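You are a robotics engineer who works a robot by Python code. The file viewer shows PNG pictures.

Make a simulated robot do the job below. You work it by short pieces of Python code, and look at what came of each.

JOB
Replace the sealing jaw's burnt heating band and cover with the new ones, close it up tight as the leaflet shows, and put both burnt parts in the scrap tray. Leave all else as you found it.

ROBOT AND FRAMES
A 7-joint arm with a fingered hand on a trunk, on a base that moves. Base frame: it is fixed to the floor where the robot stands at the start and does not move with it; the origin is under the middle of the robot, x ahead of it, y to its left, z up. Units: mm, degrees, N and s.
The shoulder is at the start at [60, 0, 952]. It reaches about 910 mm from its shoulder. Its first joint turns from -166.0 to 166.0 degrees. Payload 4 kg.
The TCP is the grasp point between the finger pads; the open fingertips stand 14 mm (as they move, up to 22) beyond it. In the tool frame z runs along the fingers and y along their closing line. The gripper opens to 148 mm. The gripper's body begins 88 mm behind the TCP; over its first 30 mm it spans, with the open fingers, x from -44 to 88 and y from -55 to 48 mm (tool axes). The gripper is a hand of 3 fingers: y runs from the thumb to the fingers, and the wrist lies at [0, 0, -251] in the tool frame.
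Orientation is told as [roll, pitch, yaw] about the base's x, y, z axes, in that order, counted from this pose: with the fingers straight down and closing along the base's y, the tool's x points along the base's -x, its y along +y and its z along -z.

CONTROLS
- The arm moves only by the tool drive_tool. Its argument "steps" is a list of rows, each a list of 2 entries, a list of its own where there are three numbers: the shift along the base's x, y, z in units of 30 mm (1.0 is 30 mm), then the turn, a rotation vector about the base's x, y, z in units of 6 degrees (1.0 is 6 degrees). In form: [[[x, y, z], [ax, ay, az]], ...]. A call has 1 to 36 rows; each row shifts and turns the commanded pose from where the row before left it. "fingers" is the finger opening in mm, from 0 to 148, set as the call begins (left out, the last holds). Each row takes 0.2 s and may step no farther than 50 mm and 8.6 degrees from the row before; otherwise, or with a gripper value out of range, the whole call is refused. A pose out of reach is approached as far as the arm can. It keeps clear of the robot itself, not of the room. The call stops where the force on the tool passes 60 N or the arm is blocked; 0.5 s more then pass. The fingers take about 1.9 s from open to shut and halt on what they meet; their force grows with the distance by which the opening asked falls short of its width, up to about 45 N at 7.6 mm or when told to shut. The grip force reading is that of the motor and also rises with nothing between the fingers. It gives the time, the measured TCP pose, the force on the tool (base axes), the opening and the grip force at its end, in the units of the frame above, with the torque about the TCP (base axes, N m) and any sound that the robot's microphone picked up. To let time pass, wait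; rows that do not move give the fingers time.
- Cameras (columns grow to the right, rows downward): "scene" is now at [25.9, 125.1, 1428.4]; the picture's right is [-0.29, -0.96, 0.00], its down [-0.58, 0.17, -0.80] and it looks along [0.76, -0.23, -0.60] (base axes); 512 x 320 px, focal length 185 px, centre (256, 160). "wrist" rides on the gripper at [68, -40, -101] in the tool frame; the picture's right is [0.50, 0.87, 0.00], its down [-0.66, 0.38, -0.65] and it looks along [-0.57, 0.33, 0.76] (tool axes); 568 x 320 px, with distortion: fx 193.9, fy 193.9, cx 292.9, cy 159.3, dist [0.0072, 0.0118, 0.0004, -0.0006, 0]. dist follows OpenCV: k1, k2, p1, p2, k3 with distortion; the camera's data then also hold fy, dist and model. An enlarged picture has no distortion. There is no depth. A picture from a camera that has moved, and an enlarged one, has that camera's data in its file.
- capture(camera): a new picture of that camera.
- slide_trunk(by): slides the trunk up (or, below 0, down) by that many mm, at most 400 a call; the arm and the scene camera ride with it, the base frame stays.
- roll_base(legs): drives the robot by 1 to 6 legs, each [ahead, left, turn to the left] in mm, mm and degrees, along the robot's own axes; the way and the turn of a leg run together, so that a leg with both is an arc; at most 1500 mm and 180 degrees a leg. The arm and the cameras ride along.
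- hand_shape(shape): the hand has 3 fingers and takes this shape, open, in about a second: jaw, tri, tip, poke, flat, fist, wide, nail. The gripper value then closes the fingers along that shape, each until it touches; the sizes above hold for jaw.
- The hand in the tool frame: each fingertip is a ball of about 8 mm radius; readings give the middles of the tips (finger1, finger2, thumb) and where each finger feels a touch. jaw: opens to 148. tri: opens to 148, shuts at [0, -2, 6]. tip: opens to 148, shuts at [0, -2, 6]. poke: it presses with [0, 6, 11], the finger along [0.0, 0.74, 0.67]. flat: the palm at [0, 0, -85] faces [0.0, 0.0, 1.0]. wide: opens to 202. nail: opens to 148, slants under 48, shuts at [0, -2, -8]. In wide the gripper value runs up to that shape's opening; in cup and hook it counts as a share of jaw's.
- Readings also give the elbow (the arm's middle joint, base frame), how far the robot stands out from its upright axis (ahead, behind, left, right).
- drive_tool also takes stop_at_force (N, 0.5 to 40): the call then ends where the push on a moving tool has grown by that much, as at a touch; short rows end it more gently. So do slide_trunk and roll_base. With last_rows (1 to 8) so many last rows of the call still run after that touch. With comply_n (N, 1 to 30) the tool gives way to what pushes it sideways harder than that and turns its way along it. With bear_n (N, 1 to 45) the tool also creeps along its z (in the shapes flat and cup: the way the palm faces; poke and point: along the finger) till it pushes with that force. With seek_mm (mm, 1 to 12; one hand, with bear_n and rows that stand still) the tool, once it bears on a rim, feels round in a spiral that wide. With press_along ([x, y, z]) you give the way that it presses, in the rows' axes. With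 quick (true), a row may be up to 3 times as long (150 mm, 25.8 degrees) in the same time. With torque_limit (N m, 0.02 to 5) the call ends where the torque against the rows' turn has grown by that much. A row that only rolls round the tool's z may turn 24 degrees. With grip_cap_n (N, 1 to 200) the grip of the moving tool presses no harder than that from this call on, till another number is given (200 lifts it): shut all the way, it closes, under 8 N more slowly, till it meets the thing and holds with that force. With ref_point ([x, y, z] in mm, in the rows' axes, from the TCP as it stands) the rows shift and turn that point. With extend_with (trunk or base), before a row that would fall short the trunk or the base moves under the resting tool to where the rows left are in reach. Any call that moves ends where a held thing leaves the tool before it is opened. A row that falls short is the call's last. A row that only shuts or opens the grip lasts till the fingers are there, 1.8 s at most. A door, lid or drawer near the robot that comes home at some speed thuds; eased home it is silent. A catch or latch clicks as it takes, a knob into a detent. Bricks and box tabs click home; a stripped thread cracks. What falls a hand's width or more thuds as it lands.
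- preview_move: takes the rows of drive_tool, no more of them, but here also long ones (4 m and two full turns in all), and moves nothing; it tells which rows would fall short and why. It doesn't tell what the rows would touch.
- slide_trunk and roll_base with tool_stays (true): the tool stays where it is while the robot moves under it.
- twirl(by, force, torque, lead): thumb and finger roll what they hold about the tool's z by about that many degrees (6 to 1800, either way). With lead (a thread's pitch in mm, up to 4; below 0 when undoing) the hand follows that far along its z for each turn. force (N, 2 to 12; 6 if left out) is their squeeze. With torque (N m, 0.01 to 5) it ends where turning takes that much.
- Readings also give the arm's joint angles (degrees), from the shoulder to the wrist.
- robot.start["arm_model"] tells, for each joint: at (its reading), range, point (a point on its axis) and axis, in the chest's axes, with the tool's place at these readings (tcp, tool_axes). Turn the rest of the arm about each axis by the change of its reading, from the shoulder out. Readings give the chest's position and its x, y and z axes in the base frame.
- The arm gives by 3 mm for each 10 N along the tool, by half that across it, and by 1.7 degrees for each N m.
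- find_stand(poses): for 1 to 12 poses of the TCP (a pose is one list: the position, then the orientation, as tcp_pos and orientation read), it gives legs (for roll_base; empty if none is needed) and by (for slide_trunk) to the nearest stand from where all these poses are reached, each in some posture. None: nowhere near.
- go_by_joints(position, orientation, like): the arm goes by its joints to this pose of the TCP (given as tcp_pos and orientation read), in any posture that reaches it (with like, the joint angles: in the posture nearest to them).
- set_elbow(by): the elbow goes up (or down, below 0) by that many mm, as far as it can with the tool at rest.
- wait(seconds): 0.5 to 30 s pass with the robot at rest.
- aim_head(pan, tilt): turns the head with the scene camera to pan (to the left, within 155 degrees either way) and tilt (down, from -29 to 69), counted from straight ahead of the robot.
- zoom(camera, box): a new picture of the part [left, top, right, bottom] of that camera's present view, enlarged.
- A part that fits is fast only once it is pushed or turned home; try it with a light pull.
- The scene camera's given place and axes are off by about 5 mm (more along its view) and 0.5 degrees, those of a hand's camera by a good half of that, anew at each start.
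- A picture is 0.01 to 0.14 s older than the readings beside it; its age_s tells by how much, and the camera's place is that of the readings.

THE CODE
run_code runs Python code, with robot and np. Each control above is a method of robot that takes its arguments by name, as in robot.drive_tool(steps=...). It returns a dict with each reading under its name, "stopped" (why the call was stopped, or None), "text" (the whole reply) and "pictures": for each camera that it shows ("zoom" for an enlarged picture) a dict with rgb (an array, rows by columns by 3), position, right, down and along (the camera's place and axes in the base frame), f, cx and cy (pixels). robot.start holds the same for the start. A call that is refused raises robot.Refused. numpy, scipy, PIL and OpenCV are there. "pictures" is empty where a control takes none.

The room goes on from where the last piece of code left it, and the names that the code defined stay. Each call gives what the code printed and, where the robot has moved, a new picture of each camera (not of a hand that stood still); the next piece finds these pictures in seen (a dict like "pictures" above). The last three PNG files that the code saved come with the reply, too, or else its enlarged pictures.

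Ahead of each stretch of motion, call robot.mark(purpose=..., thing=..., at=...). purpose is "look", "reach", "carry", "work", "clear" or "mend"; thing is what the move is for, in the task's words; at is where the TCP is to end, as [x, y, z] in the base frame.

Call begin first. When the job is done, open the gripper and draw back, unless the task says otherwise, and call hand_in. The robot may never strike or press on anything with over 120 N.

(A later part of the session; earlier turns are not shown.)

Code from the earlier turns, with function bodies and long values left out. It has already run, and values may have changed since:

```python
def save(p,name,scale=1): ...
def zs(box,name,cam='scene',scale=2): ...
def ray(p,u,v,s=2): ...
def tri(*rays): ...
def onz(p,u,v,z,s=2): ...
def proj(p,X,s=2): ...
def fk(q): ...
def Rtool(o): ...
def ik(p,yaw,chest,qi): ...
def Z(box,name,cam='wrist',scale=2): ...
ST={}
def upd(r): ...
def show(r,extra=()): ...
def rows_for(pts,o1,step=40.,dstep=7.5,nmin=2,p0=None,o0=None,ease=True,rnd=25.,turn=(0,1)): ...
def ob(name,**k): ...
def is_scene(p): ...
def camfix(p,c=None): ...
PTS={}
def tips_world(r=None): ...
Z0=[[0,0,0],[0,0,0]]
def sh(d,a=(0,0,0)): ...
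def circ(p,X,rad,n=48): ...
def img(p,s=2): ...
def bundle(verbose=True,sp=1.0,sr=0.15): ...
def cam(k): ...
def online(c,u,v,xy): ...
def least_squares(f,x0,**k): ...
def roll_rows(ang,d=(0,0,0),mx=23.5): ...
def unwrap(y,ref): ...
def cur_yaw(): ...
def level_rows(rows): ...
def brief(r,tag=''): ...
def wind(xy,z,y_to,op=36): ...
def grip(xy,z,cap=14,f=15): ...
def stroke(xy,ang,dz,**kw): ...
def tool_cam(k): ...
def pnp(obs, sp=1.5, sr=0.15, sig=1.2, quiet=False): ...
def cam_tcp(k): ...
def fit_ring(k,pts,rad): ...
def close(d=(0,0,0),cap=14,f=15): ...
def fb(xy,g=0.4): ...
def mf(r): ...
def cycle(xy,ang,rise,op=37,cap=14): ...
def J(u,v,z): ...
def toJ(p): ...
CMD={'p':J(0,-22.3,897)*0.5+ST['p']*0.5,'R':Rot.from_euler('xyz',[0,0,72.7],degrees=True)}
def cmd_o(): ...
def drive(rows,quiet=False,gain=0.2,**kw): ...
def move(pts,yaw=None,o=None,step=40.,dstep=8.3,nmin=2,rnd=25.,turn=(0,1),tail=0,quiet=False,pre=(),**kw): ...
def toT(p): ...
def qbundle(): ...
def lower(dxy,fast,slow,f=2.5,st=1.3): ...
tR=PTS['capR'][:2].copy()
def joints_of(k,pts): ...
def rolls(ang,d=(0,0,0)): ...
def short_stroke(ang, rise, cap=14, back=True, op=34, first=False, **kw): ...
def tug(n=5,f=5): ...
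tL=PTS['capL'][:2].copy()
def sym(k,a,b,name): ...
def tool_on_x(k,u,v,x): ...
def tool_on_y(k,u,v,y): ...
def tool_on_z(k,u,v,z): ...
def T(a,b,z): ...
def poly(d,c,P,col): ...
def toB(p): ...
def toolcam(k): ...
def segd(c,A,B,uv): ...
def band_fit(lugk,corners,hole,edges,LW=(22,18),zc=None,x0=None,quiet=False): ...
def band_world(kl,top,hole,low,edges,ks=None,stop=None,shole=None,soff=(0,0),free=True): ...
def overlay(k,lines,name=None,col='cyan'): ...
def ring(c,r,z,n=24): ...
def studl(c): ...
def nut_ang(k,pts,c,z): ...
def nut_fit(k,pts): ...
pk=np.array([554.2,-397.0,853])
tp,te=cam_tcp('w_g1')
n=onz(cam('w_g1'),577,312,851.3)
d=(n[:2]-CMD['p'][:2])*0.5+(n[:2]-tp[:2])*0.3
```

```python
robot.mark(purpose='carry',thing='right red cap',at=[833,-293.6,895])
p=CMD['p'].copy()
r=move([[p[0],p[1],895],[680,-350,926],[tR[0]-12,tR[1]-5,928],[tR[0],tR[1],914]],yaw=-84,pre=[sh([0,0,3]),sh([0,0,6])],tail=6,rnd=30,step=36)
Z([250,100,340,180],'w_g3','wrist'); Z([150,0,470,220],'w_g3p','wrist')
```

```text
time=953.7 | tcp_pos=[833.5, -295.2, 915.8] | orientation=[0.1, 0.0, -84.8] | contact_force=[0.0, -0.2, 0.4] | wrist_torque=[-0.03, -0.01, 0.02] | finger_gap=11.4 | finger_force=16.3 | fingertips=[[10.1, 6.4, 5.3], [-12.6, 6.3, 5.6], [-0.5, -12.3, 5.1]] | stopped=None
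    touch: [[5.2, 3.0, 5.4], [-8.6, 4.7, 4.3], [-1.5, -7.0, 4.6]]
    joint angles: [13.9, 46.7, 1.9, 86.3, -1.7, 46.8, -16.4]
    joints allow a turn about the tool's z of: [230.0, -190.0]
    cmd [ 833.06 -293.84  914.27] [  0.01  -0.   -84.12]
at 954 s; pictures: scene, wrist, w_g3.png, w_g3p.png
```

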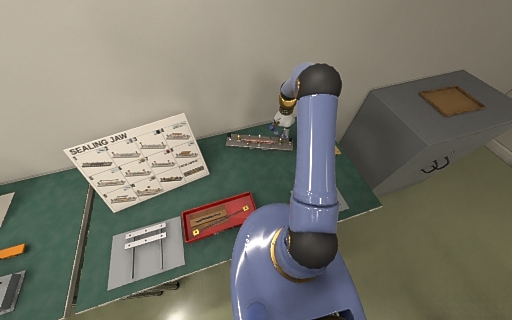

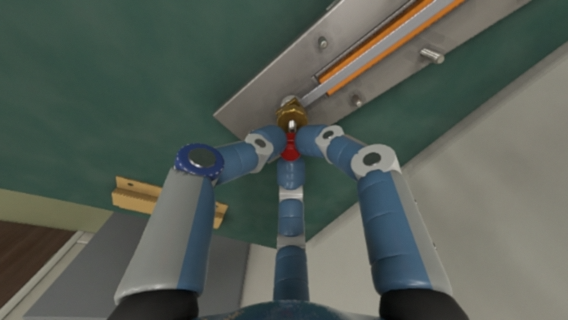

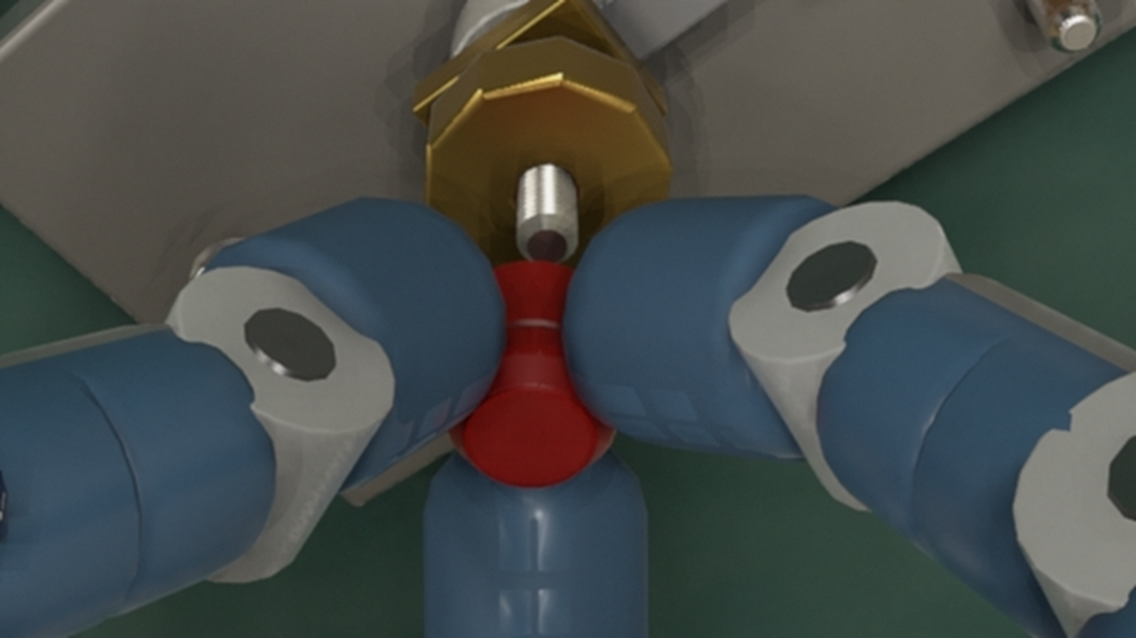

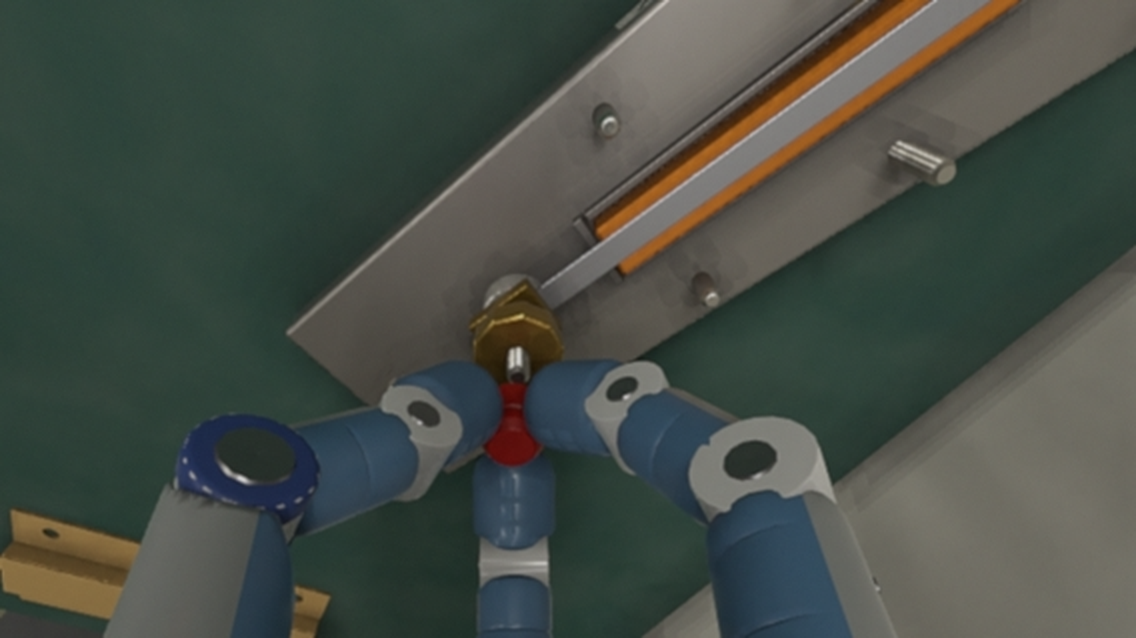

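```python
pnp([('w_g3p',(610,127),'pinFR'),('w_g3p',(945,174),'studB'),('w_g3',(1077,33),'pinBR'),('w_g3p',(287,333),'baseFR'),('w_g3',(546,246),np.r_[tR,886])])
tp,te=cam_tcp('w_g3'); print(tp,te,CMD['p'])
def cap_pose(k,top,bot,zt):
    c=cam(k); a=onz(c,*top,zt); b=onz(c,*bot,zt-17); e=(b-np.array(c['position']))[:2]; e/=np.linalg.norm(e); b[:2]+=7.25*e; return a,b
tp2,_=cam_tcp('w_g2')
for dz in (1.5,2.5,3.5):
    a,b=cap_pose('w_g2',(534,405),(537,204),tp2[2]-dz); print('peg',dz,(a-tp2).round(2),(b-tp2).round(2))
    a,b=cap_pose('w_g3',(530,437),(536,261),tp[2]-dz); print('now',dz,(a-tp).round(2),(b-tp).round(2),b.round(1))
print(onz(cam('w_g3'),546,246,886))
print(np.linalg.norm(onz(cam('w_g3'),449,434,tp[2]-4)-onz(cam('w_g3'),615,432,tp[2]-4)))
```

```text
pose fix [-0.71  0.92  0.45] [-0.04 -0.02  0.03] res [-1.54  0.05  0.48  0.13  0.22  0.64 -0.61  0.99  0.4  -0.97]
[ 832.67 -293.95  915.82] [  0.18   0.04 -84.78] [ 833.06 -293.84  914.27]
peg 1.5 [-0.17 -0.31 -1.5 ] [  0.58  -1.18 -18.5 ]
now 1.5 [-0.56 -0.95 -1.5 ] [  0.37  -1.59 -18.5 ] [ 833.  -295.5  897.3]
peg 2.5 [ 0.3 -1.  -2.5] [  0.95  -1.72 -19.5 ]
now 2.5 [-0.09 -1.64 -2.5 ] [  0.74  -2.13 -19.5 ] [ 833.4 -296.1  896.3]
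peg 3.5 [ 0.77 -1.69 -3.5 ] [  1.32  -2.27 -20.5 ]
now 3.5 [ 0.37 -2.32 -3.5 ] [  1.1   -2.67 -20.5 ] [ 833.8 -296.6  895.3]
[ 832.94 -293.69  886.  ]
14.11260403864243
at 954 s; pictures: none, as the robot has not moved
```

```python
rows=[sh([0.3,1.3,-3.5]),sh([0,0,-3.5])]+[sh([0,0,-1.4])]*11+[Z0]
r=drive(rows,stop_at_force=4)
Z([250,100,340,180],'w_g4','wrist')
```

```text
time=956.8 | tcp_pos=[832.7, -293.0, 896.2] | orientation=[0.2, 0.0, -84.8] | contact_force=[-0.4, 0.9, 0.2] | wrist_torque=[0.01, -0.02, 0.0] | finger_gap=11.5 | finger_force=15.7 | fingertips=[[10.1, 6.4, 5.3], [-11.0, 6.5, 5.2], [-0.5, -12.3, 5.1]] | stopped=stopped in row 13: the force on the tool changed by as much as was asked; the commanded pose now lies on the row's line, as far along as the tool got
    touch: [[6.7, 3.5, 4.8], [-8.0, 4.4, 5.5], [-1.0, -7.1, 4.8]]
    joint angles: [13.7, 48.8, 1.9, 86.3, -1.8, 44.8, -16.2]
    joints allow a turn about the tool's z of: [230.0, -190.0]
    stopped in row 13: the force on the tool changed by as much as was asked; the commanded pose now lies on the row's line, as far along as the tool got
    cmd [ 832.7 -293.   896.2] [  0.01  -0.   -84.12]
at 957 s; pictures: scene, wrist, w_g4.png
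```

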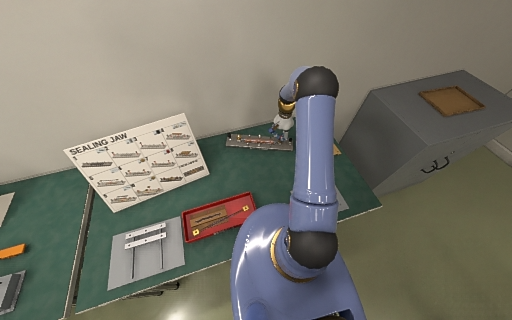

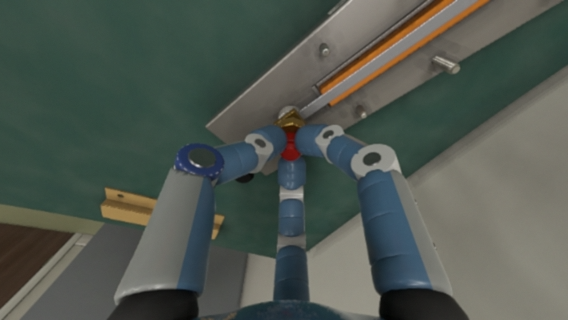

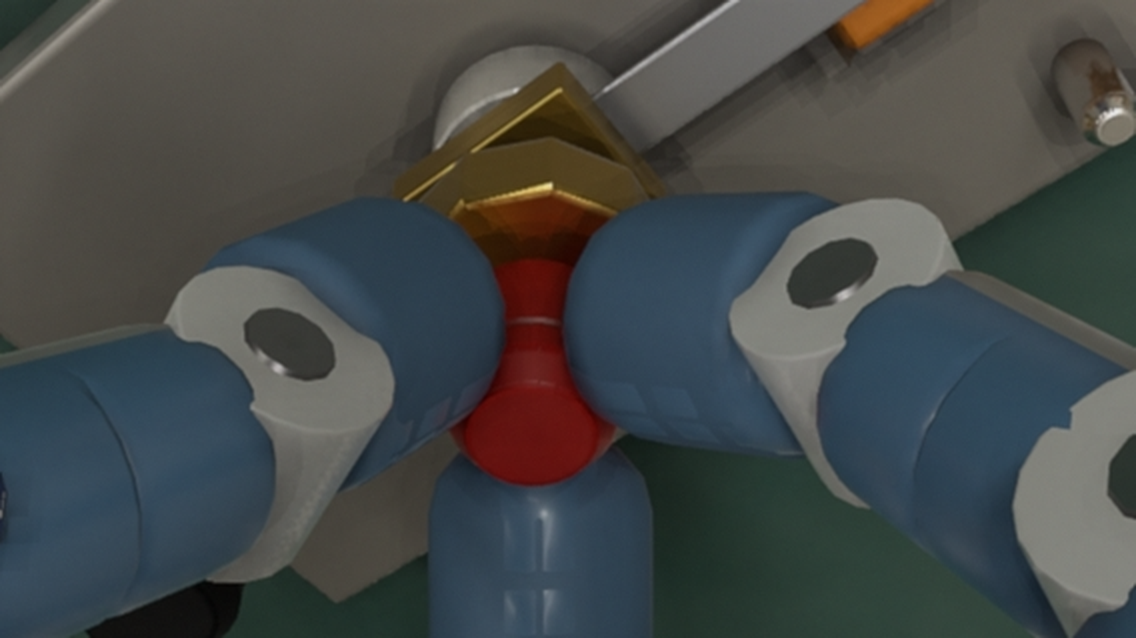

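```python
robot.mark(purpose='work',thing='right red cap',at=[833,-293.3,893])
r=drive([sh([0,0.1,-1.1])]*9+[Z0],stop_at_force=20)
print(r['text'])
Z([250,100,340,180],'w_g5','wrist')
```

```text
time=959.2 | tcp_pos=[831.7, -292.3, 892.3] | orientation=[0.4, 0.0, -84.7] | contact_force=[0.0, 0.3, 13.3] | wrist_torque=[-0.05, 0.01, 0.07] | finger_gap=12.1 | finger_force=15.9 | fingertips=[[10.1, 6.4, 5.3], [-11.8, 6.8, 5.1], [-0.5, -12.3, 5.1]] | stopped=None
    touch: [[5.9, 2.9, 4.3], [-8.3, 3.8, 4.9], [-1.1, -7.4, 4.2]]
    joint angles: [13.6, 49.1, 1.8, 86.5, -1.8, 44.2, -16.1]
    joints allow a turn about the tool's z of: [230.0, -190.0]
    heard: snap
    cmd [ 832.7 -292.1  886.3] [  0.01  -0.   -84.12]
time: 959.2
tcp_pos: [831.7, -292.3, 892.3]
orientation: [0.4, 0.0, -84.7]
contact_force: [0.0, 0.3, 13.3]
wrist_torque: [-0.05, 0.01, 0.07]
finger_gap: 12.1
finger_force: 15.9
shape: tip
fingertips: [[10.1, 6.4, 5.3], [-11.8, 6.8, 5.1], [-0.5, -12.3, 5.1]]
touch: [[5.9, 2.9, 4.3], [-8.3, 3.8, 4.9], [-1.1, -7.4, 4.2]]
joint angles: [13.6, 49.1, 1.8, 86.5, -1.8, 44.2, -16.1]
elbow: [583.2, -244.2, 1349.2]
joints allow a turn about the tool's z of: [230.0, -190.0]
trunk travel left (down, up): [-592.0, -2.0]
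robot x, y, heading: [250.9, -180.1, 0.3]
stands out: [629.0, 318.0, 324.0, 289.0]
chest position: [251.6, -179.7, 1156.2]
chest axes: [[1.0, 0.0031, 0.0007], [-0.0031, 1.0, -0.0002], [-0.0007, 0.0002, 1.0]]
head pan, tilt: [-12.0, 55.9]
heard: snap
at 959 s; pictures: scene, wrist, w_g5.png
```

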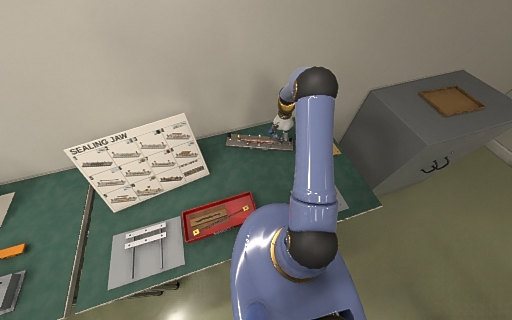

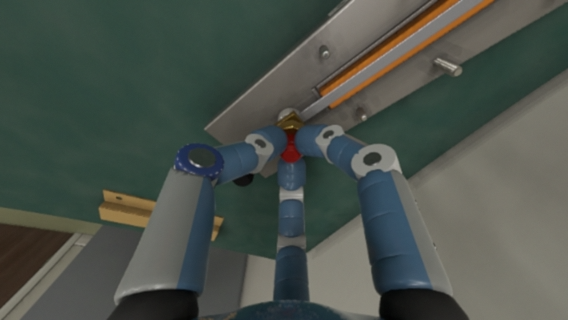

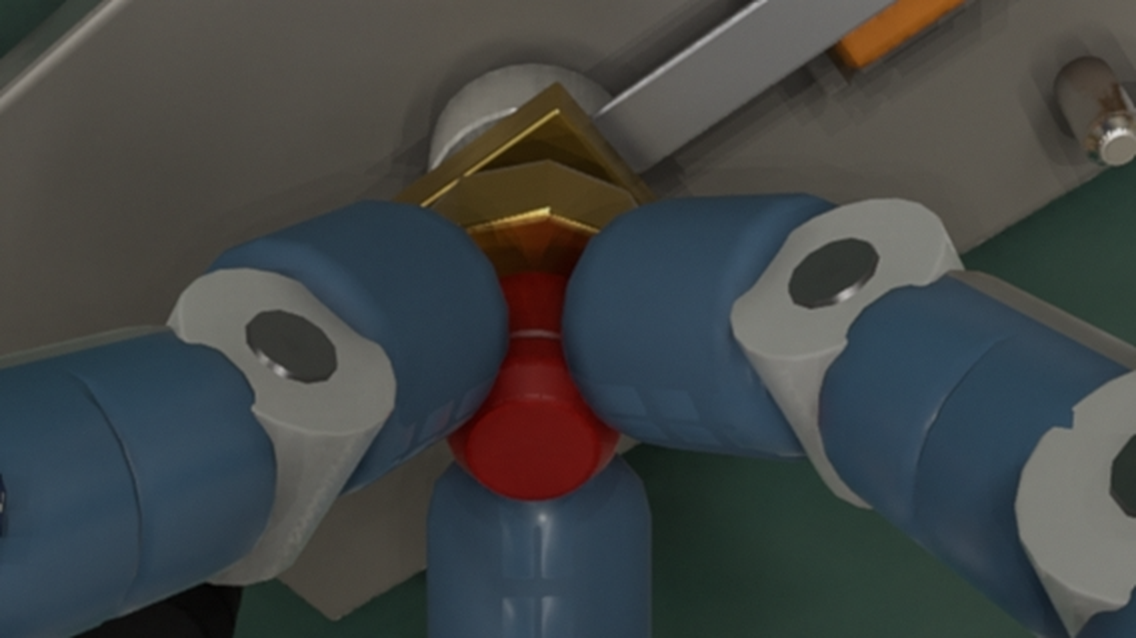

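```python
r=drive([sh([0,-0.3,3]),sh([0,-0.3,3]),sh([0,0,1.5]),sh([0,0,1.2]),Z0,Z0,Z0],gain=0)
Z([250,100,340,180],'w_g6','wrist')
```

```text
time=961.1 | tcp_pos=[832.4, -292.6, 897.3] | orientation=[0.1, 0.1, -84.9] | contact_force=[-1.4, 1.8, -4.2] | wrist_torque=[0.01, 0.03, 0.03] | finger_gap=11.9 | finger_force=15.8 | fingertips=[[10.1, 6.4, 5.3], [-11.8, 6.8, 5.1], [-0.5, -12.3, 5.1]] | stopped=None
    mean force: [0.04, 1.76, -4.2]
    touch: [[6.0, 3.6, 4.8], [-8.3, 4.0, 5.5], [-0.9, -7.4, 4.4]]
    joint angles: [13.7, 48.8, 1.9, 86.5, -1.8, 44.7, -16.2]
    joints allow a turn about the tool's z of: [230.0, -190.0]
    cmd [ 832.7 -292.7  895. ] [  0.01  -0.   -84.12]
at 961 s; pictures: scene, wrist, w_g6.png
```

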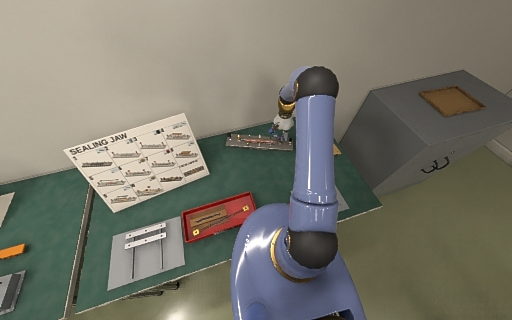

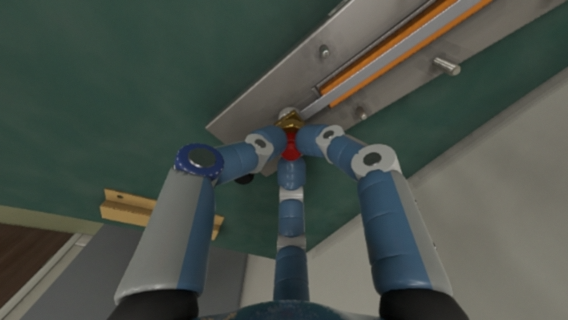

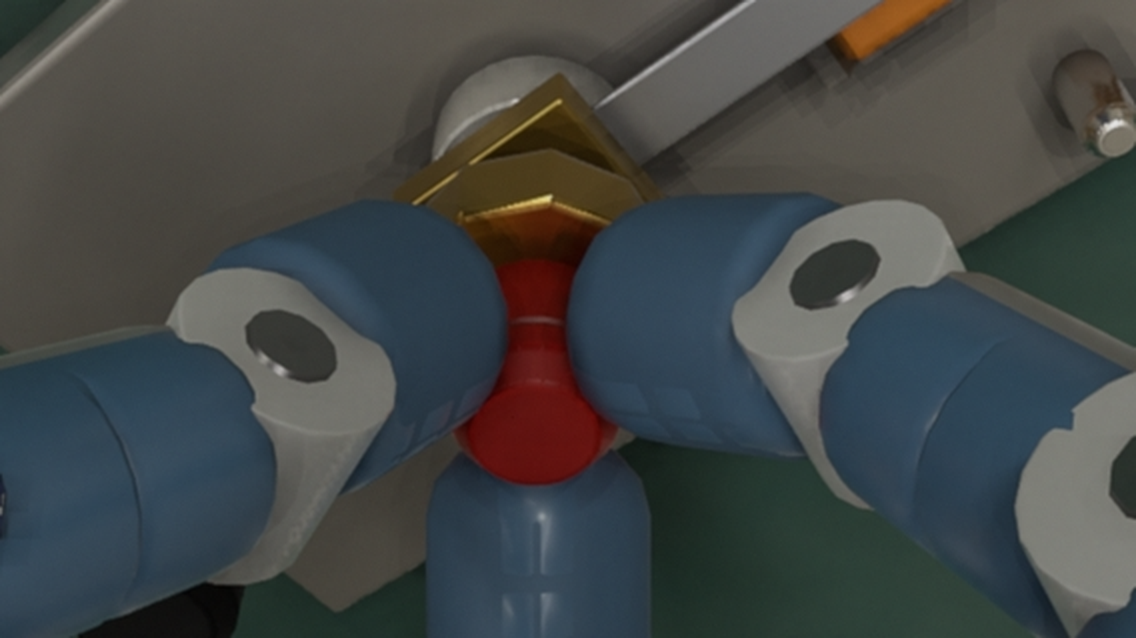

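```python
CMD['p']=np.array([832.6,-293.0,896.8])
robot.mark(purpose='clear',thing='right red cap',at=[833,-293.6,925])
r=drive([sh([0,0,-1]),Z0,Z0,sh([0,0,4]),sh([0,0,10])],fingers=26,quiet=True,gain=0)
pk=np.array([509.4,-451.7,853])
robot.mark(purpose='reach',thing='left red cap',at=pk.tolist())
r=move([[828,-296,930],[pk[0]+15,pk[1]+7,908],[pk[0],pk[1],873]],yaw=-84,tail=8,rnd=35)
Z([225,75,365,195],'w_h1','wrist'); Z([150,0,470,180],'w_h1p','wrist')
```

```text
time=966.4 | tcp_pos=[508.9, -450.5, 872.8] | orientation=[0.2, 0.1, -84.9] | contact_force=[-0.5, -1.1, 0.1] | wrist_torque=[-0.01, 0.0, 0.01] | finger_gap=26.4 | finger_force=0.0 | fingertips=[[19.1, 10.0, 5.9], [-17.5, 10.9, 5.2], [-0.6, -21.0, 6.2]] | stopped=None
    joint angles: [56.1, 31.7, 1.9, 132.1, -3.0, 16.2, -56.6]
    joints allow a turn about the tool's z of: [300.0, -180.0]
    cmd [ 509.32 -451.52  872.97] [  0.03   0.01 -84.14]
at 966 s; pictures: scene, wrist, w_h1.png, w_h1p.png
```

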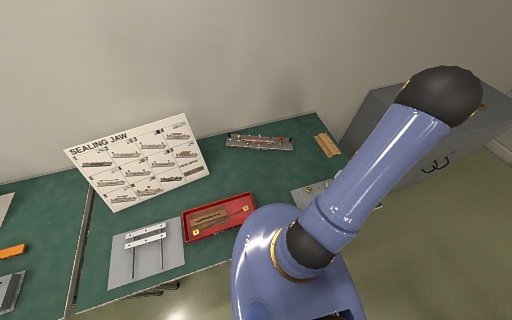

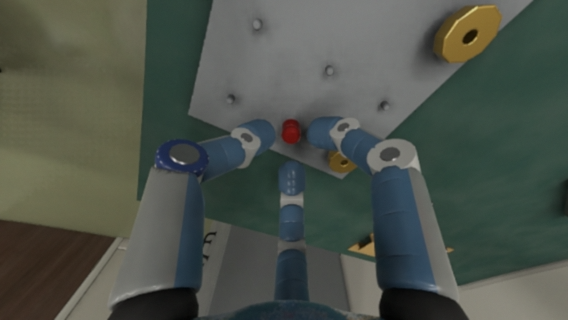

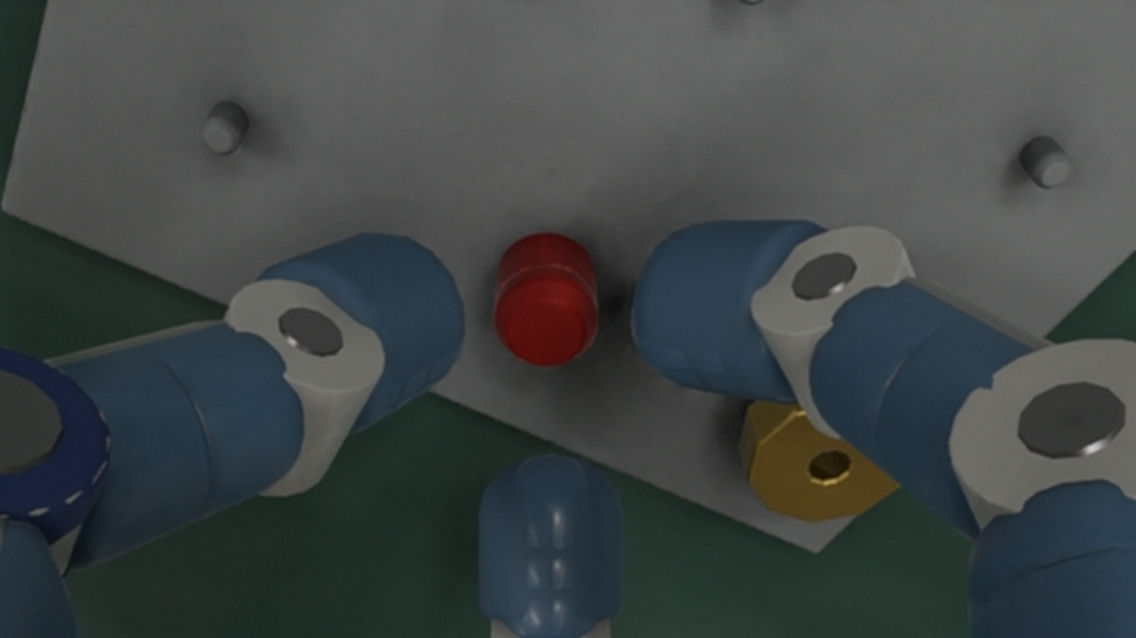

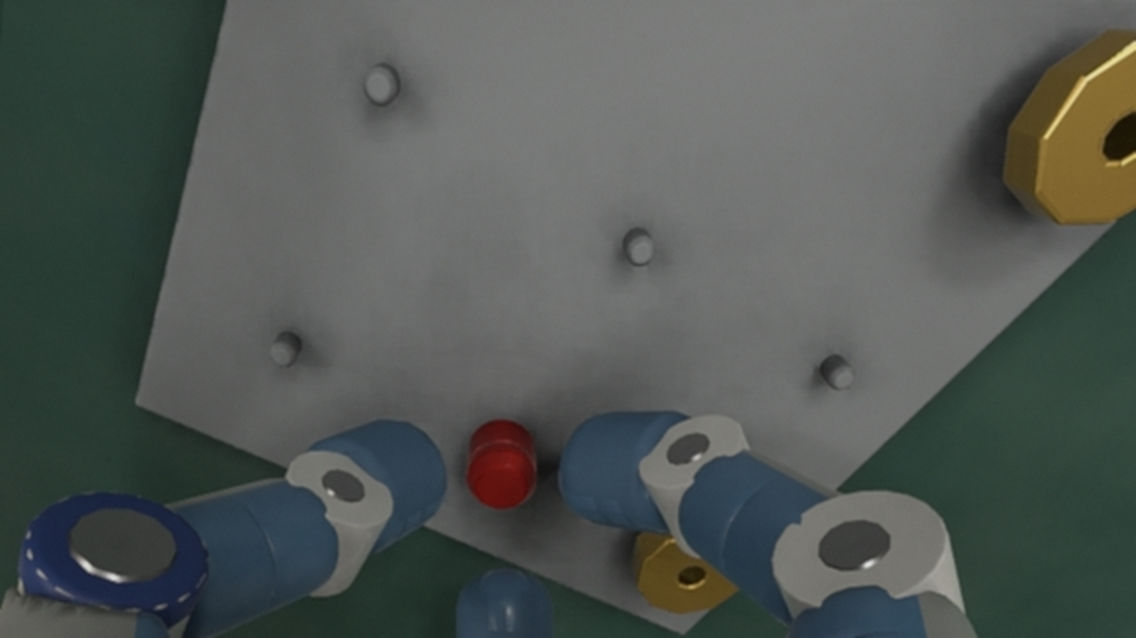

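```python
pnp([('w_h1p',(378,86),'peg10'),('w_h1p',(640,250),'peg6'),('w_h1p',(282,353),'peg11'),('w_h1p',(841,378),'peg2')])
tp,te=cam_tcp('w_h1'); n=onz(cam('w_h1'),546,332,851.3); print(tp,n,CMD['p'])
d=(n[:2]-CMD['p'][:2])*0.4+(n[:2]-tp[:2])*0.4
r=lower(d,tp[2]-853.0-4,4,f=4)
r=drive([Z0]*5,fingers=4,grip_cap_n=16)
Z([250,100,340,180],'w_h2','wrist')
if 10<r['finger_gap']<14 and r['finger_force']>10:
    robot.mark(purpose='carry',thing='left red cap',at=[897.2,-87.6,895])
    p=CMD['p'].copy()
    r=move([[p[0],p[1],895],[640,-320,930],[tL[0]-12,tL[1]-10,930],[tL[0],tL[1],913]],yaw=-84,pre=[sh([0,0,3]),sh([0,0,6])],tail=6,rnd=30)
    Z([250,100,340,180],'w_h3','wrist'); Z([130,0,470,260],'w_h3p','wrist')
```

```text
pose fix [ 1.58 -0.29 -1.23] [-0.03  0.    0.03] res [ 0.78 -0.04 -0.33  0.02 -0.34  0.55 -0.15 -0.53]
[ 508.75 -450.95  872.55] [ 508.32 -451.44  851.3 ] [ 509.32 -451.52  872.97]
time=968.3 | tcp_pos=[508.2, -452.0, 853.1] | orientation=[0.1, 0.1, -84.9] | contact_force=[0.1, 0.3, 0.6] | wrist_torque=[-0.02, 0.08, 0.0] | finger_gap=26.4 | finger_force=0.0 | fingertips=[[19.1, 10.0, 5.9], [-17.5, 10.9, 5.2], [-0.6, -21.0, 6.2]] | stopped=None
    joint angles: [56.0, 35.3, 1.6, 131.5, -3.3, 13.3, -56.5]
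    joints allow a turn about the tool's z of: [300.0, -180.0]
    cmd [ 508.64 -451.75  853.36] [  0.04   0.03 -84.29]
time=970.3 | tcp_pos=[508.4, -452.0, 853.1] | orientation=[0.2, 0.1, -84.9] | contact_force=[1.3, -0.2, -0.6] | wrist_torque=[-0.04, 0.0, 0.01] | finger_gap=12.6 | finger_force=16.3 | fingertips=[[11.5, 6.4, 5.7], [-10.8, 6.9, 4.4], [-0.2, -11.9, 5.1]] | stopped=None
    mean force: [0.36, 0.08, 0.23]
    touch: [[7.1, 3.8, 5.5], [-7.1, 4.8, 5.2], [-0.2, -6.8, 4.5]]
    joint angles: [56.0, 35.3, 1.6, 131.5, -3.3, 13.3, -56.5]
    joints allow a turn about the tool's z of: [300.0, -180.0]
    cmd [ 508.59 -451.8   853.31] [  0.08   0.05 -84.41]
time=975.1 | tcp_pos=[896.6, -87.3, 913.6] | orientation=[0.1, 0.2, -84.3] | contact_force=[-1.0, 0.2, 0.6] | wrist_torque=[-0.03, -0.02, 0.0] | finger_gap=12.3 | finger_force=15.8 | fingertips=[[9.9, 5.8, 4.8], [-11.3, 6.1, 5.4], [-0.2, -11.9, 5.1]] | stopped=None
    touch: [[6.5, 3.5, 5.9], [-7.2, 3.9, 5.1], [-1.2, -6.2, 4.6]]
    joint angles: [-7.8, 56.6, 2.1, 66.9, -2.0, 56.4, 4.5]
    joints allow a turn about the tool's z of: [190.0, -200.0]
    cmd [897.15 -87.53 913.09] [  0.02   0.03 -84.05]
at 975 s; pictures: scene, wrist, w_h2.png, w_h3.png, w_h3p.png
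```

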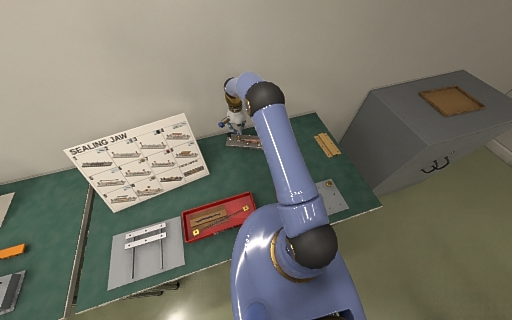

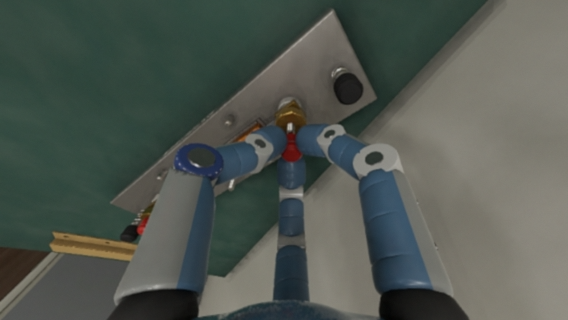

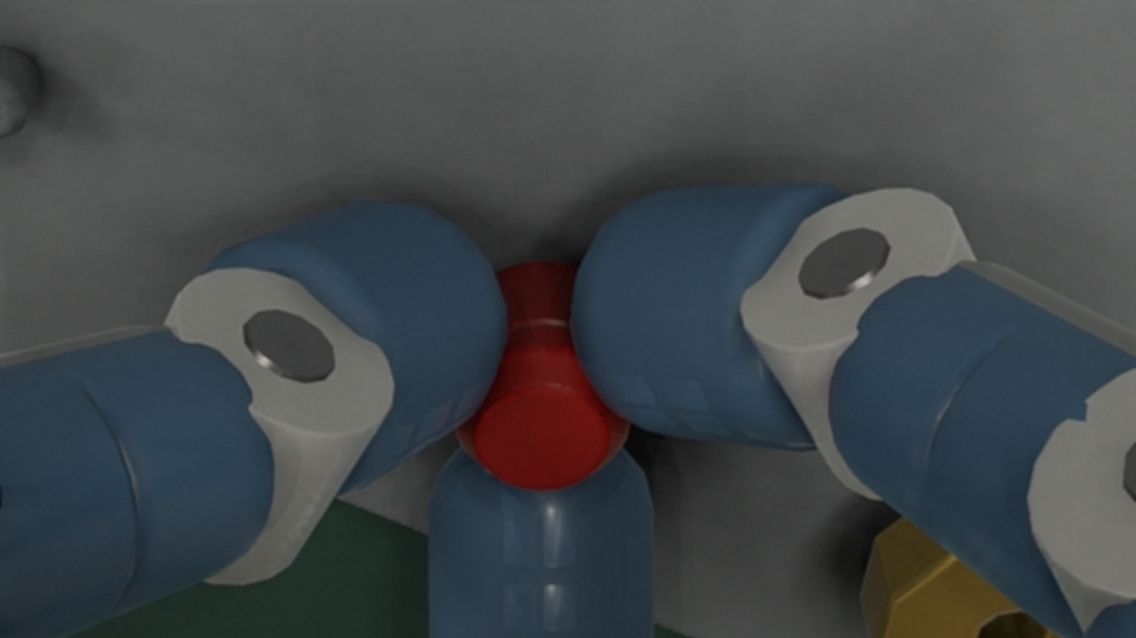

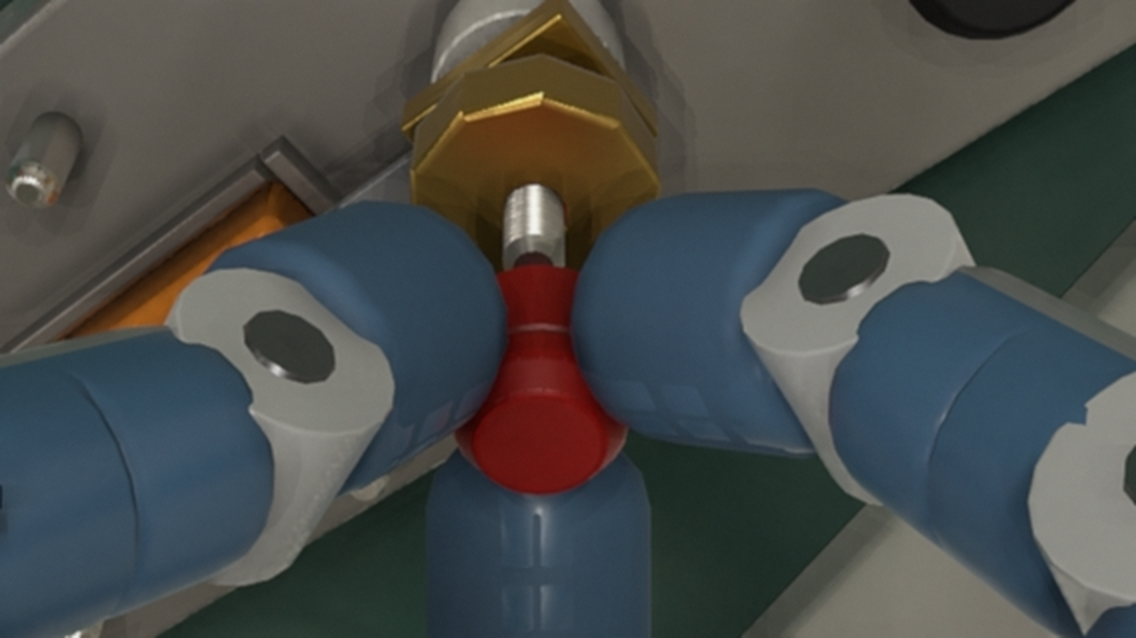

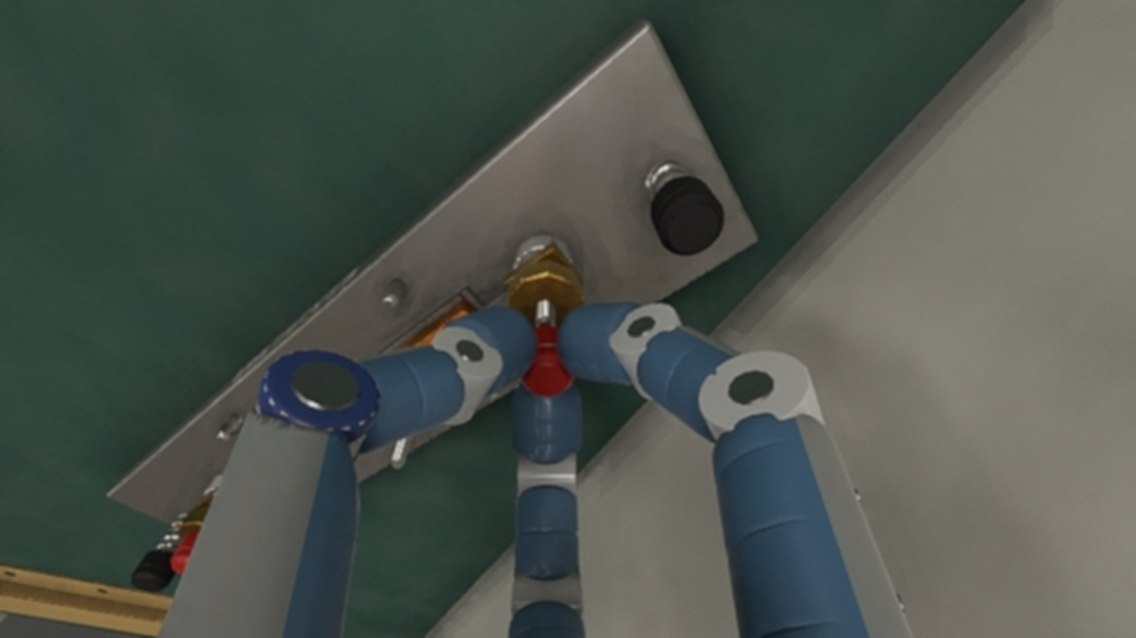

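```python
pnp([('w_h3',(27,189),'pinFL'),('w_h3p',(646,22),'baseFL'),('w_h3p',(108,495),'baseFR'),('w_h3p',(397,463),'studB'),('w_h3',(533,268),np.r_[tL,886])])
tp,te=cam_tcp('w_h3'); a,b=cap_pose('w_h3',(540,444),(541,265),tp[2]-2); s=onz(cam('w_h3'),533,268,886); print(tp,a,b,s,CMD['p'])
d=(s-a)[:2]-[0.1,0.1]; print(d)
assert np.linalg.norm(d)<3
rows=[sh([d[0],d[1],-3.5]),sh([0,0,-3])]+[sh([0,0,-1.4])]*11+[Z0]
r=drive(rows,stop_at_force=4)
Z([250,100,340,180],'w_h4','wrist')
if ST['p'][2]<899:
    robot.mark(purpose='work',thing='left red cap',at=[897.2,-87.6,893])
    r=drive([sh([0,0,-1.1])]*9+[Z0],stop_at_force=20)
    Z([250,100,340,180],'w_h5','wrist')
```

```text
pose fix [-0.36  0.41 -0.38] [-0.18  0.1  -0.1 ] res [-1.28  0.25 -0.72  1.65 -0.06 -0.3  -0.64  0.48  1.48 -0.87]
[897.67 -86.87 912.69] [898.47 -88.31 910.69] [898.8  -88.82 893.69] [897.11 -87.72 886.  ] [897.15 -87.53 913.09]
[-1.46  0.49]
time=978.3 | tcp_pos=[896.9, -86.6, 894.7] | orientation=[0.1, 0.2, -84.3] | contact_force=[-0.1, -0.7, 0.4] | wrist_torque=[-0.02, 0.01, -0.03] | finger_gap=11.7 | finger_force=15.7 | fingertips=[[10.7, 6.0, 5.3], [-11.3, 6.1, 5.4], [-0.2, -11.9, 5.1]] | stopped=stopped in row 13: the force on the tool changed by as much as was asked; the commanded pose now lies on the row's line, as far along as the tool got
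    touch: [[5.7, 4.4, 5.8], [-7.2, 3.8, 5.0], [0.2, -7.2, 5.1]]
    joint angles: [-7.9, 58.1, 2.0, 67.2, -2.0, 54.5, 4.6]
    joints allow a turn about the tool's z of: [190.0, -200.0]
    stopped in row 13: the force on the tool changed by as much as was asked; the commanded pose now lies on the row's line, as far along as the tool got
    cmd [896.9 -86.6 894.7] [  0.02   0.03 -84.05]
time=980.4 | tcp_pos=[897.2, -86.9, 892.8] | orientation=[0.6, 0.1, -84.4] | contact_force=[0.8, -1.1, 8.9] | wrist_torque=[-0.08, -0.05, 0.04] | finger_gap=11.7 | finger_force=16.5 | fingertips=[[10.7, 6.0, 5.3], [-11.3, 6.1, 5.4], [-0.2, -11.9, 5.1]] | stopped=None
    touch: [[5.4, 3.3, 4.2], [-6.5, 4.2, 5.4], [0.0, -7.2, 3.9]]
    joint angles: [-7.9, 58.3, 1.9, 67.5, -2.1, 53.7, 4.6]
    joints allow a turn about the tool's z of: [190.0, -200.0]
    heard: snap
    cmd [896.9 -86.6 884.8] [  0.02   0.03 -84.05]
at 980 s; pictures: scene, wrist, w_h4.png, w_h5.png
```

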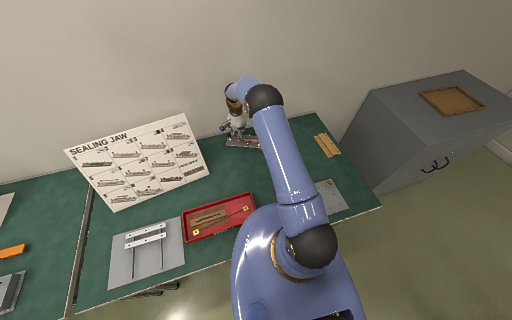

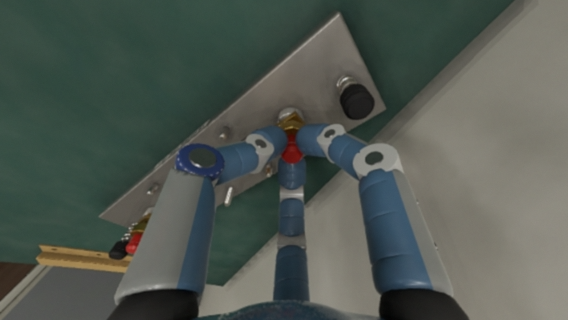

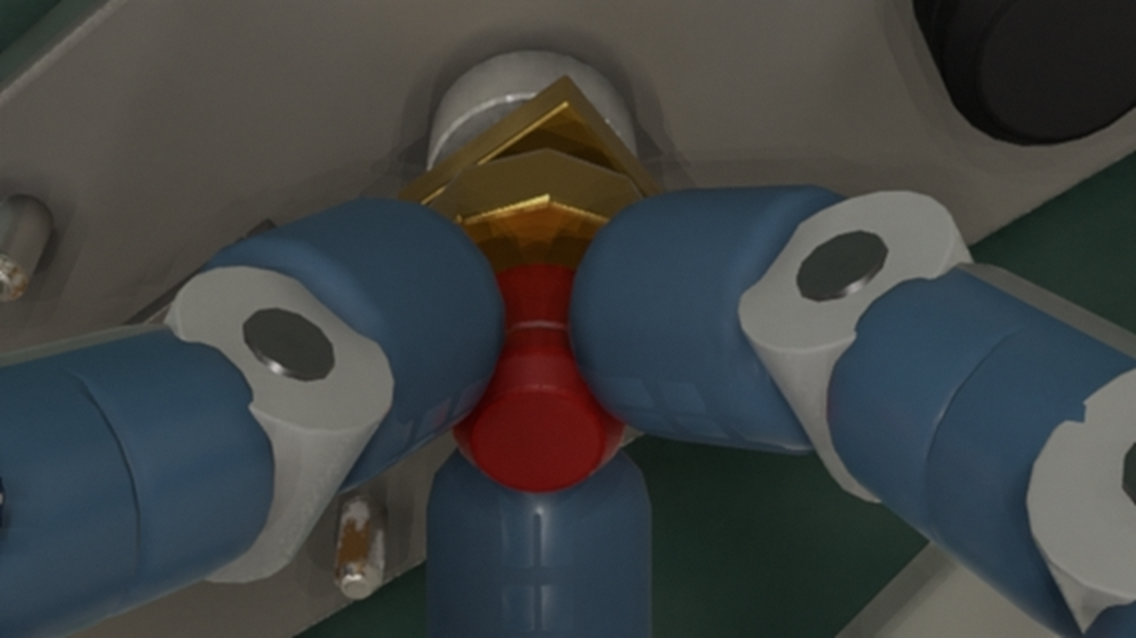

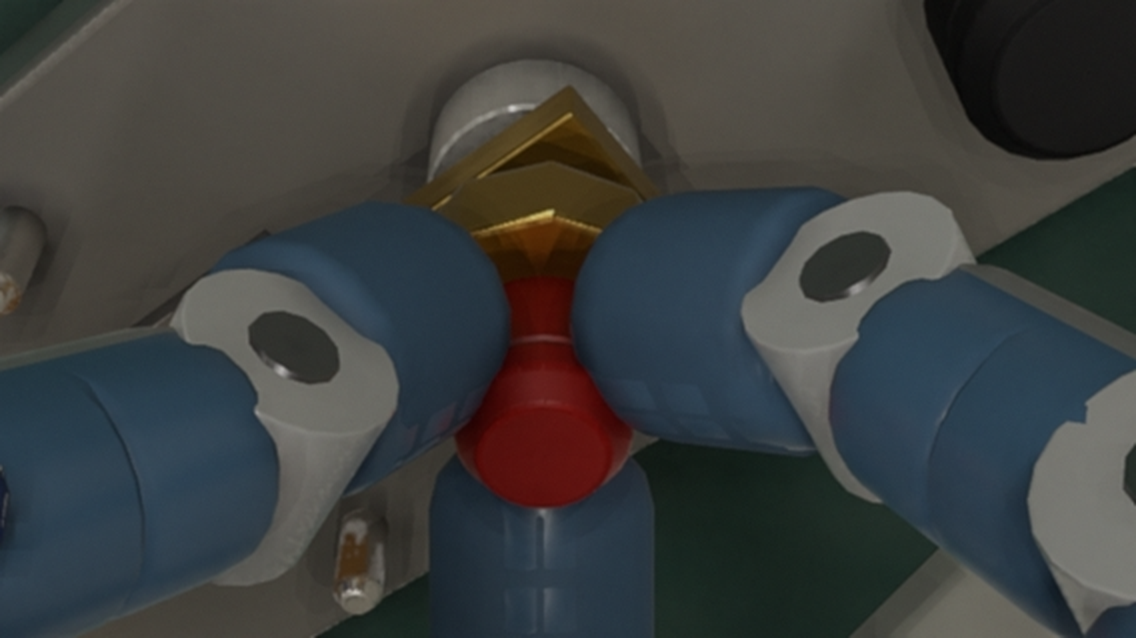

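```python
r=drive([sh([0,0,2.4]),sh([0,0,2.0]),sh([0,0,1.2]),sh([0,0,1.0]),Z0,Z0,Z0],gain=0)
Z([250,100,340,180],'w_h6','wrist')
print(PTS['covH1'],PTS['covH2'],PTS['covH3'])
Z([305,125,350,165],'s_h6','scene')
```

```text
time=981.9 | tcp_pos=[894.7, -85.6, 893.8] | orientation=[0.1, 0.0, -84.3] | contact_force=[3.1, -0.4, 1.2] | wrist_torque=[-0.03, 0.0, 0.0] | finger_gap=11.7 | finger_force=15.7 | fingertips=[[10.7, 6.0, 5.3], [-11.3, 6.1, 5.4], [0.7, -11.4, 5.2]] | stopped=None
    mean force: [2.42, -0.79, 1.2]
    touch: [[5.6, 3.8, 4.5], [-6.9, 5.0, 5.1], [-0.3, -6.3, 5.4]]
    joint angles: [-7.9, 58.1, 2.0, 67.6, -2.0, 54.1, 4.6]
    joints allow a turn about the tool's z of: [190.0, -200.0]
    cmd [896.9 -86.6 891.4] [  0.02   0.03 -84.05]
[ 834.71 -504.98  831.35] [ 777.27 -512.79  831.61] [ 719.91 -520.97  831.58]
at 982 s; pictures: scene, wrist, w_h6.png, s_h6.png
```

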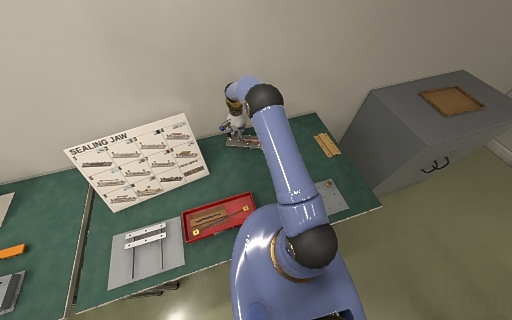

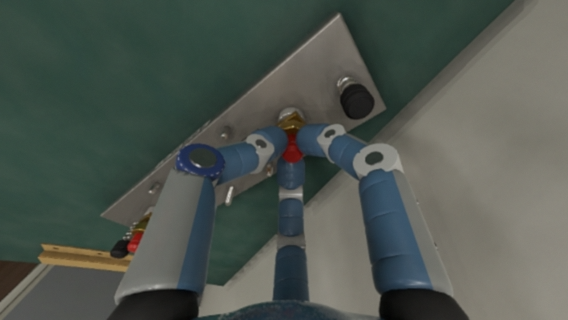

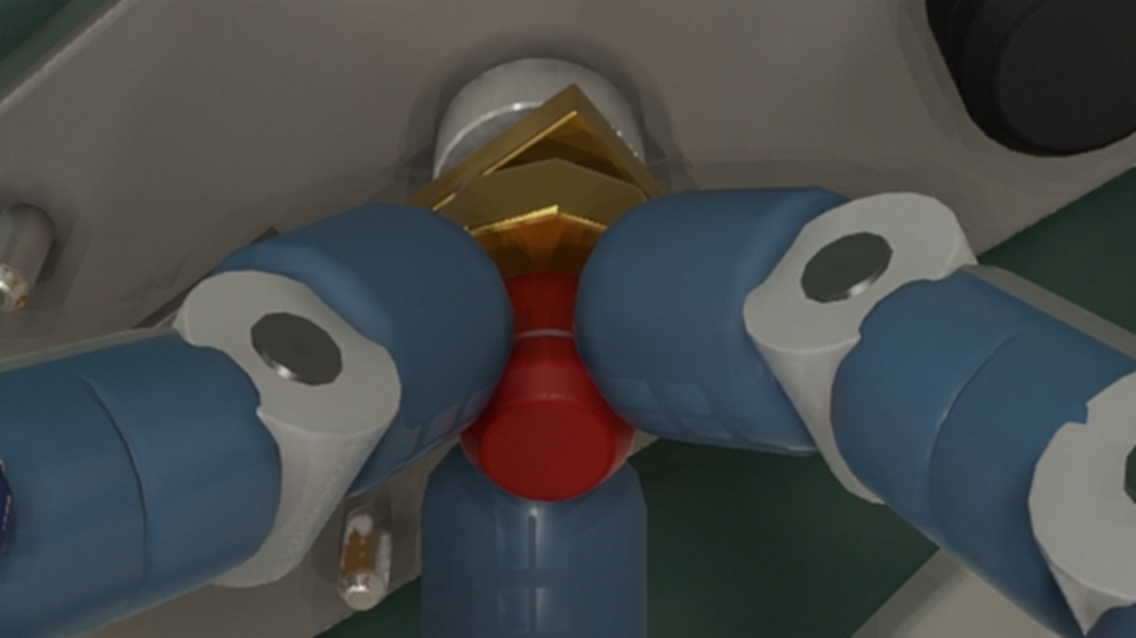

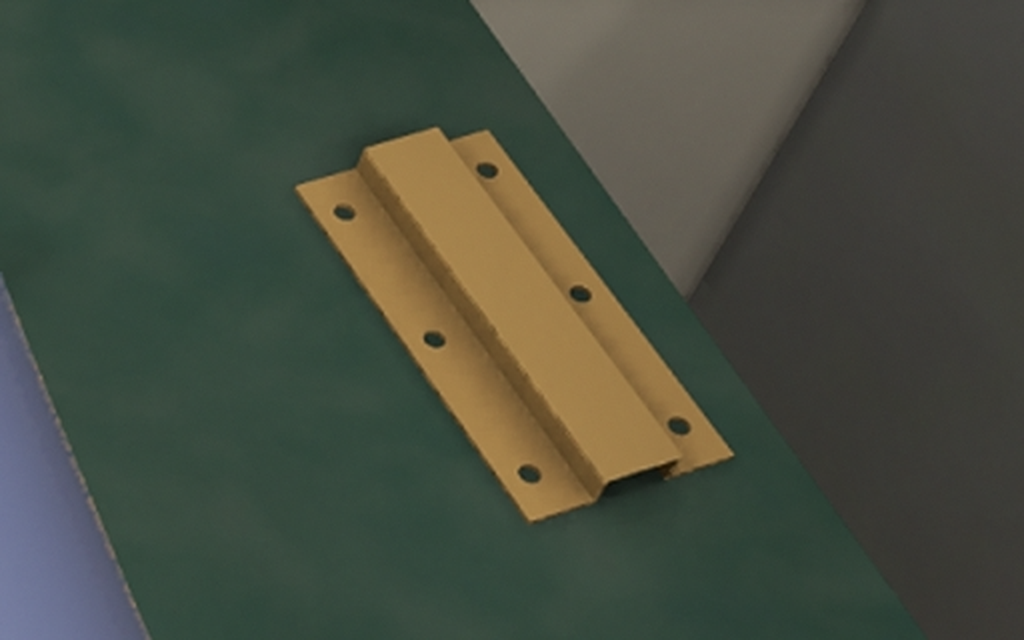

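```python
r=drive([sh([0.5,0,1.6]),sh([0.3,0,1.4]),Z0,Z0,Z0],gain=0)
Z([250,100,340,180],'w_h7','wrist')
cs=cam('s_h6'); H=np.array([onz(cs,u,v,831.4) for u,v in [(344,212),(434,339),(529,474),(487,170),(581,294),(679,426)]]); print(H)
CC=H.mean(0); cx=(H[0]+H[3]-H[2]-H[5]); cx/=np.linalg.norm(cx); cy=np.array([cx[1],-cx[0],0]); cyaw=np.degrees(np.arctan2(cx[1],cx[0]))-180; print(CC,cyaw)
if mf(r)[2]<-1.5:
    CMD['p']=0.5*(CMD['p']+ST['p'])+[0,0,0.5]
    robot.mark(purpose='clear',thing='left red cap',at=[897,-87.6,925])
    r=drive([sh([0,0,-1]),Z0,Z0,sh([0,0,4]),sh([0,0,10])],fingers=30,quiet=True,gain=0)
    tgt=CC+14*cx+7.5*cy; tgt[2]=872
    robot.mark(purpose='reach',thing='new cover',at=[round(tgt[0],1),round(tgt[1],1),848])
    r=move([[888,-92,932],[815,-330,930],[tgt[0],tgt[1]+10,905],tgt],yaw=cyaw,fingers=53,tail=8,rnd=40,turn=(0.25,0.9))
    Z([150,0,470,260],'w_i1','wrist')
```

```text
time=983.0 | tcp_pos=[894.2, -87.4, 894.1] | orientation=[0.0, 0.1, -84.3] | contact_force=[-1.0, -0.4, -6.1] | wrist_torque=[-0.03, 0.0, -0.02] | finger_gap=11.4 | finger_force=16.2 | fingertips=[[10.7, 6.0, 5.3], [-11.3, 6.1, 5.4], [0.8, -11.5, 4.8]] | stopped=None
    mean force: [0.06, -0.78, -6.21]
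    touch: [[6.0, 3.4, 4.2], [-7.9, 4.5, 4.8], [-0.2, -7.1, 5.2]]
    joint angles: [-7.8, 58.1, 2.0, 67.3, -2.0, 54.4, 4.6]
    joints allow a turn about the tool's z of: [190.0, -200.0]
    cmd [897.7 -86.6 894.4] [  0.02   0.03 -84.05]
[[ 835.39 -505.16  831.4 ]
 [ 777.8  -513.26  831.4 ]
 [ 720.29 -521.14  831.4 ]
 [ 843.04 -560.65  831.4 ]
 [ 785.56 -569.    831.4 ]
 [ 728.12 -576.72  831.4 ]]
[ 781.7  -540.99  831.4 ] -172.06795422653175
time=989.8 | tcp_pos=[797.2, -546.1, 872.3] | orientation=[0.1, -0.1, -171.8] | contact_force=[0.1, -0.4, -0.2] | wrist_torque=[-0.01, -0.02, -0.03] | finger_gap=53.6 | finger_force=0.0 | fingertips=[[30.4, 17.8, 6.8], [-30.2, 17.0, 5.7], [-0.1, -35.0, 5.5]] | stopped=None
    joint angles: [28.7, 64.6, -17.3, 60.6, 18.5, 57.1, 35.5]
    joints allow a turn about the tool's z of: [150.0, -240.0]
    cmd [ 796.69 -546.43  872.04] [   0.02   -0.01 -172.03]
at 990 s; pictures: scene, wrist, w_h7.png, w_i1.png
```

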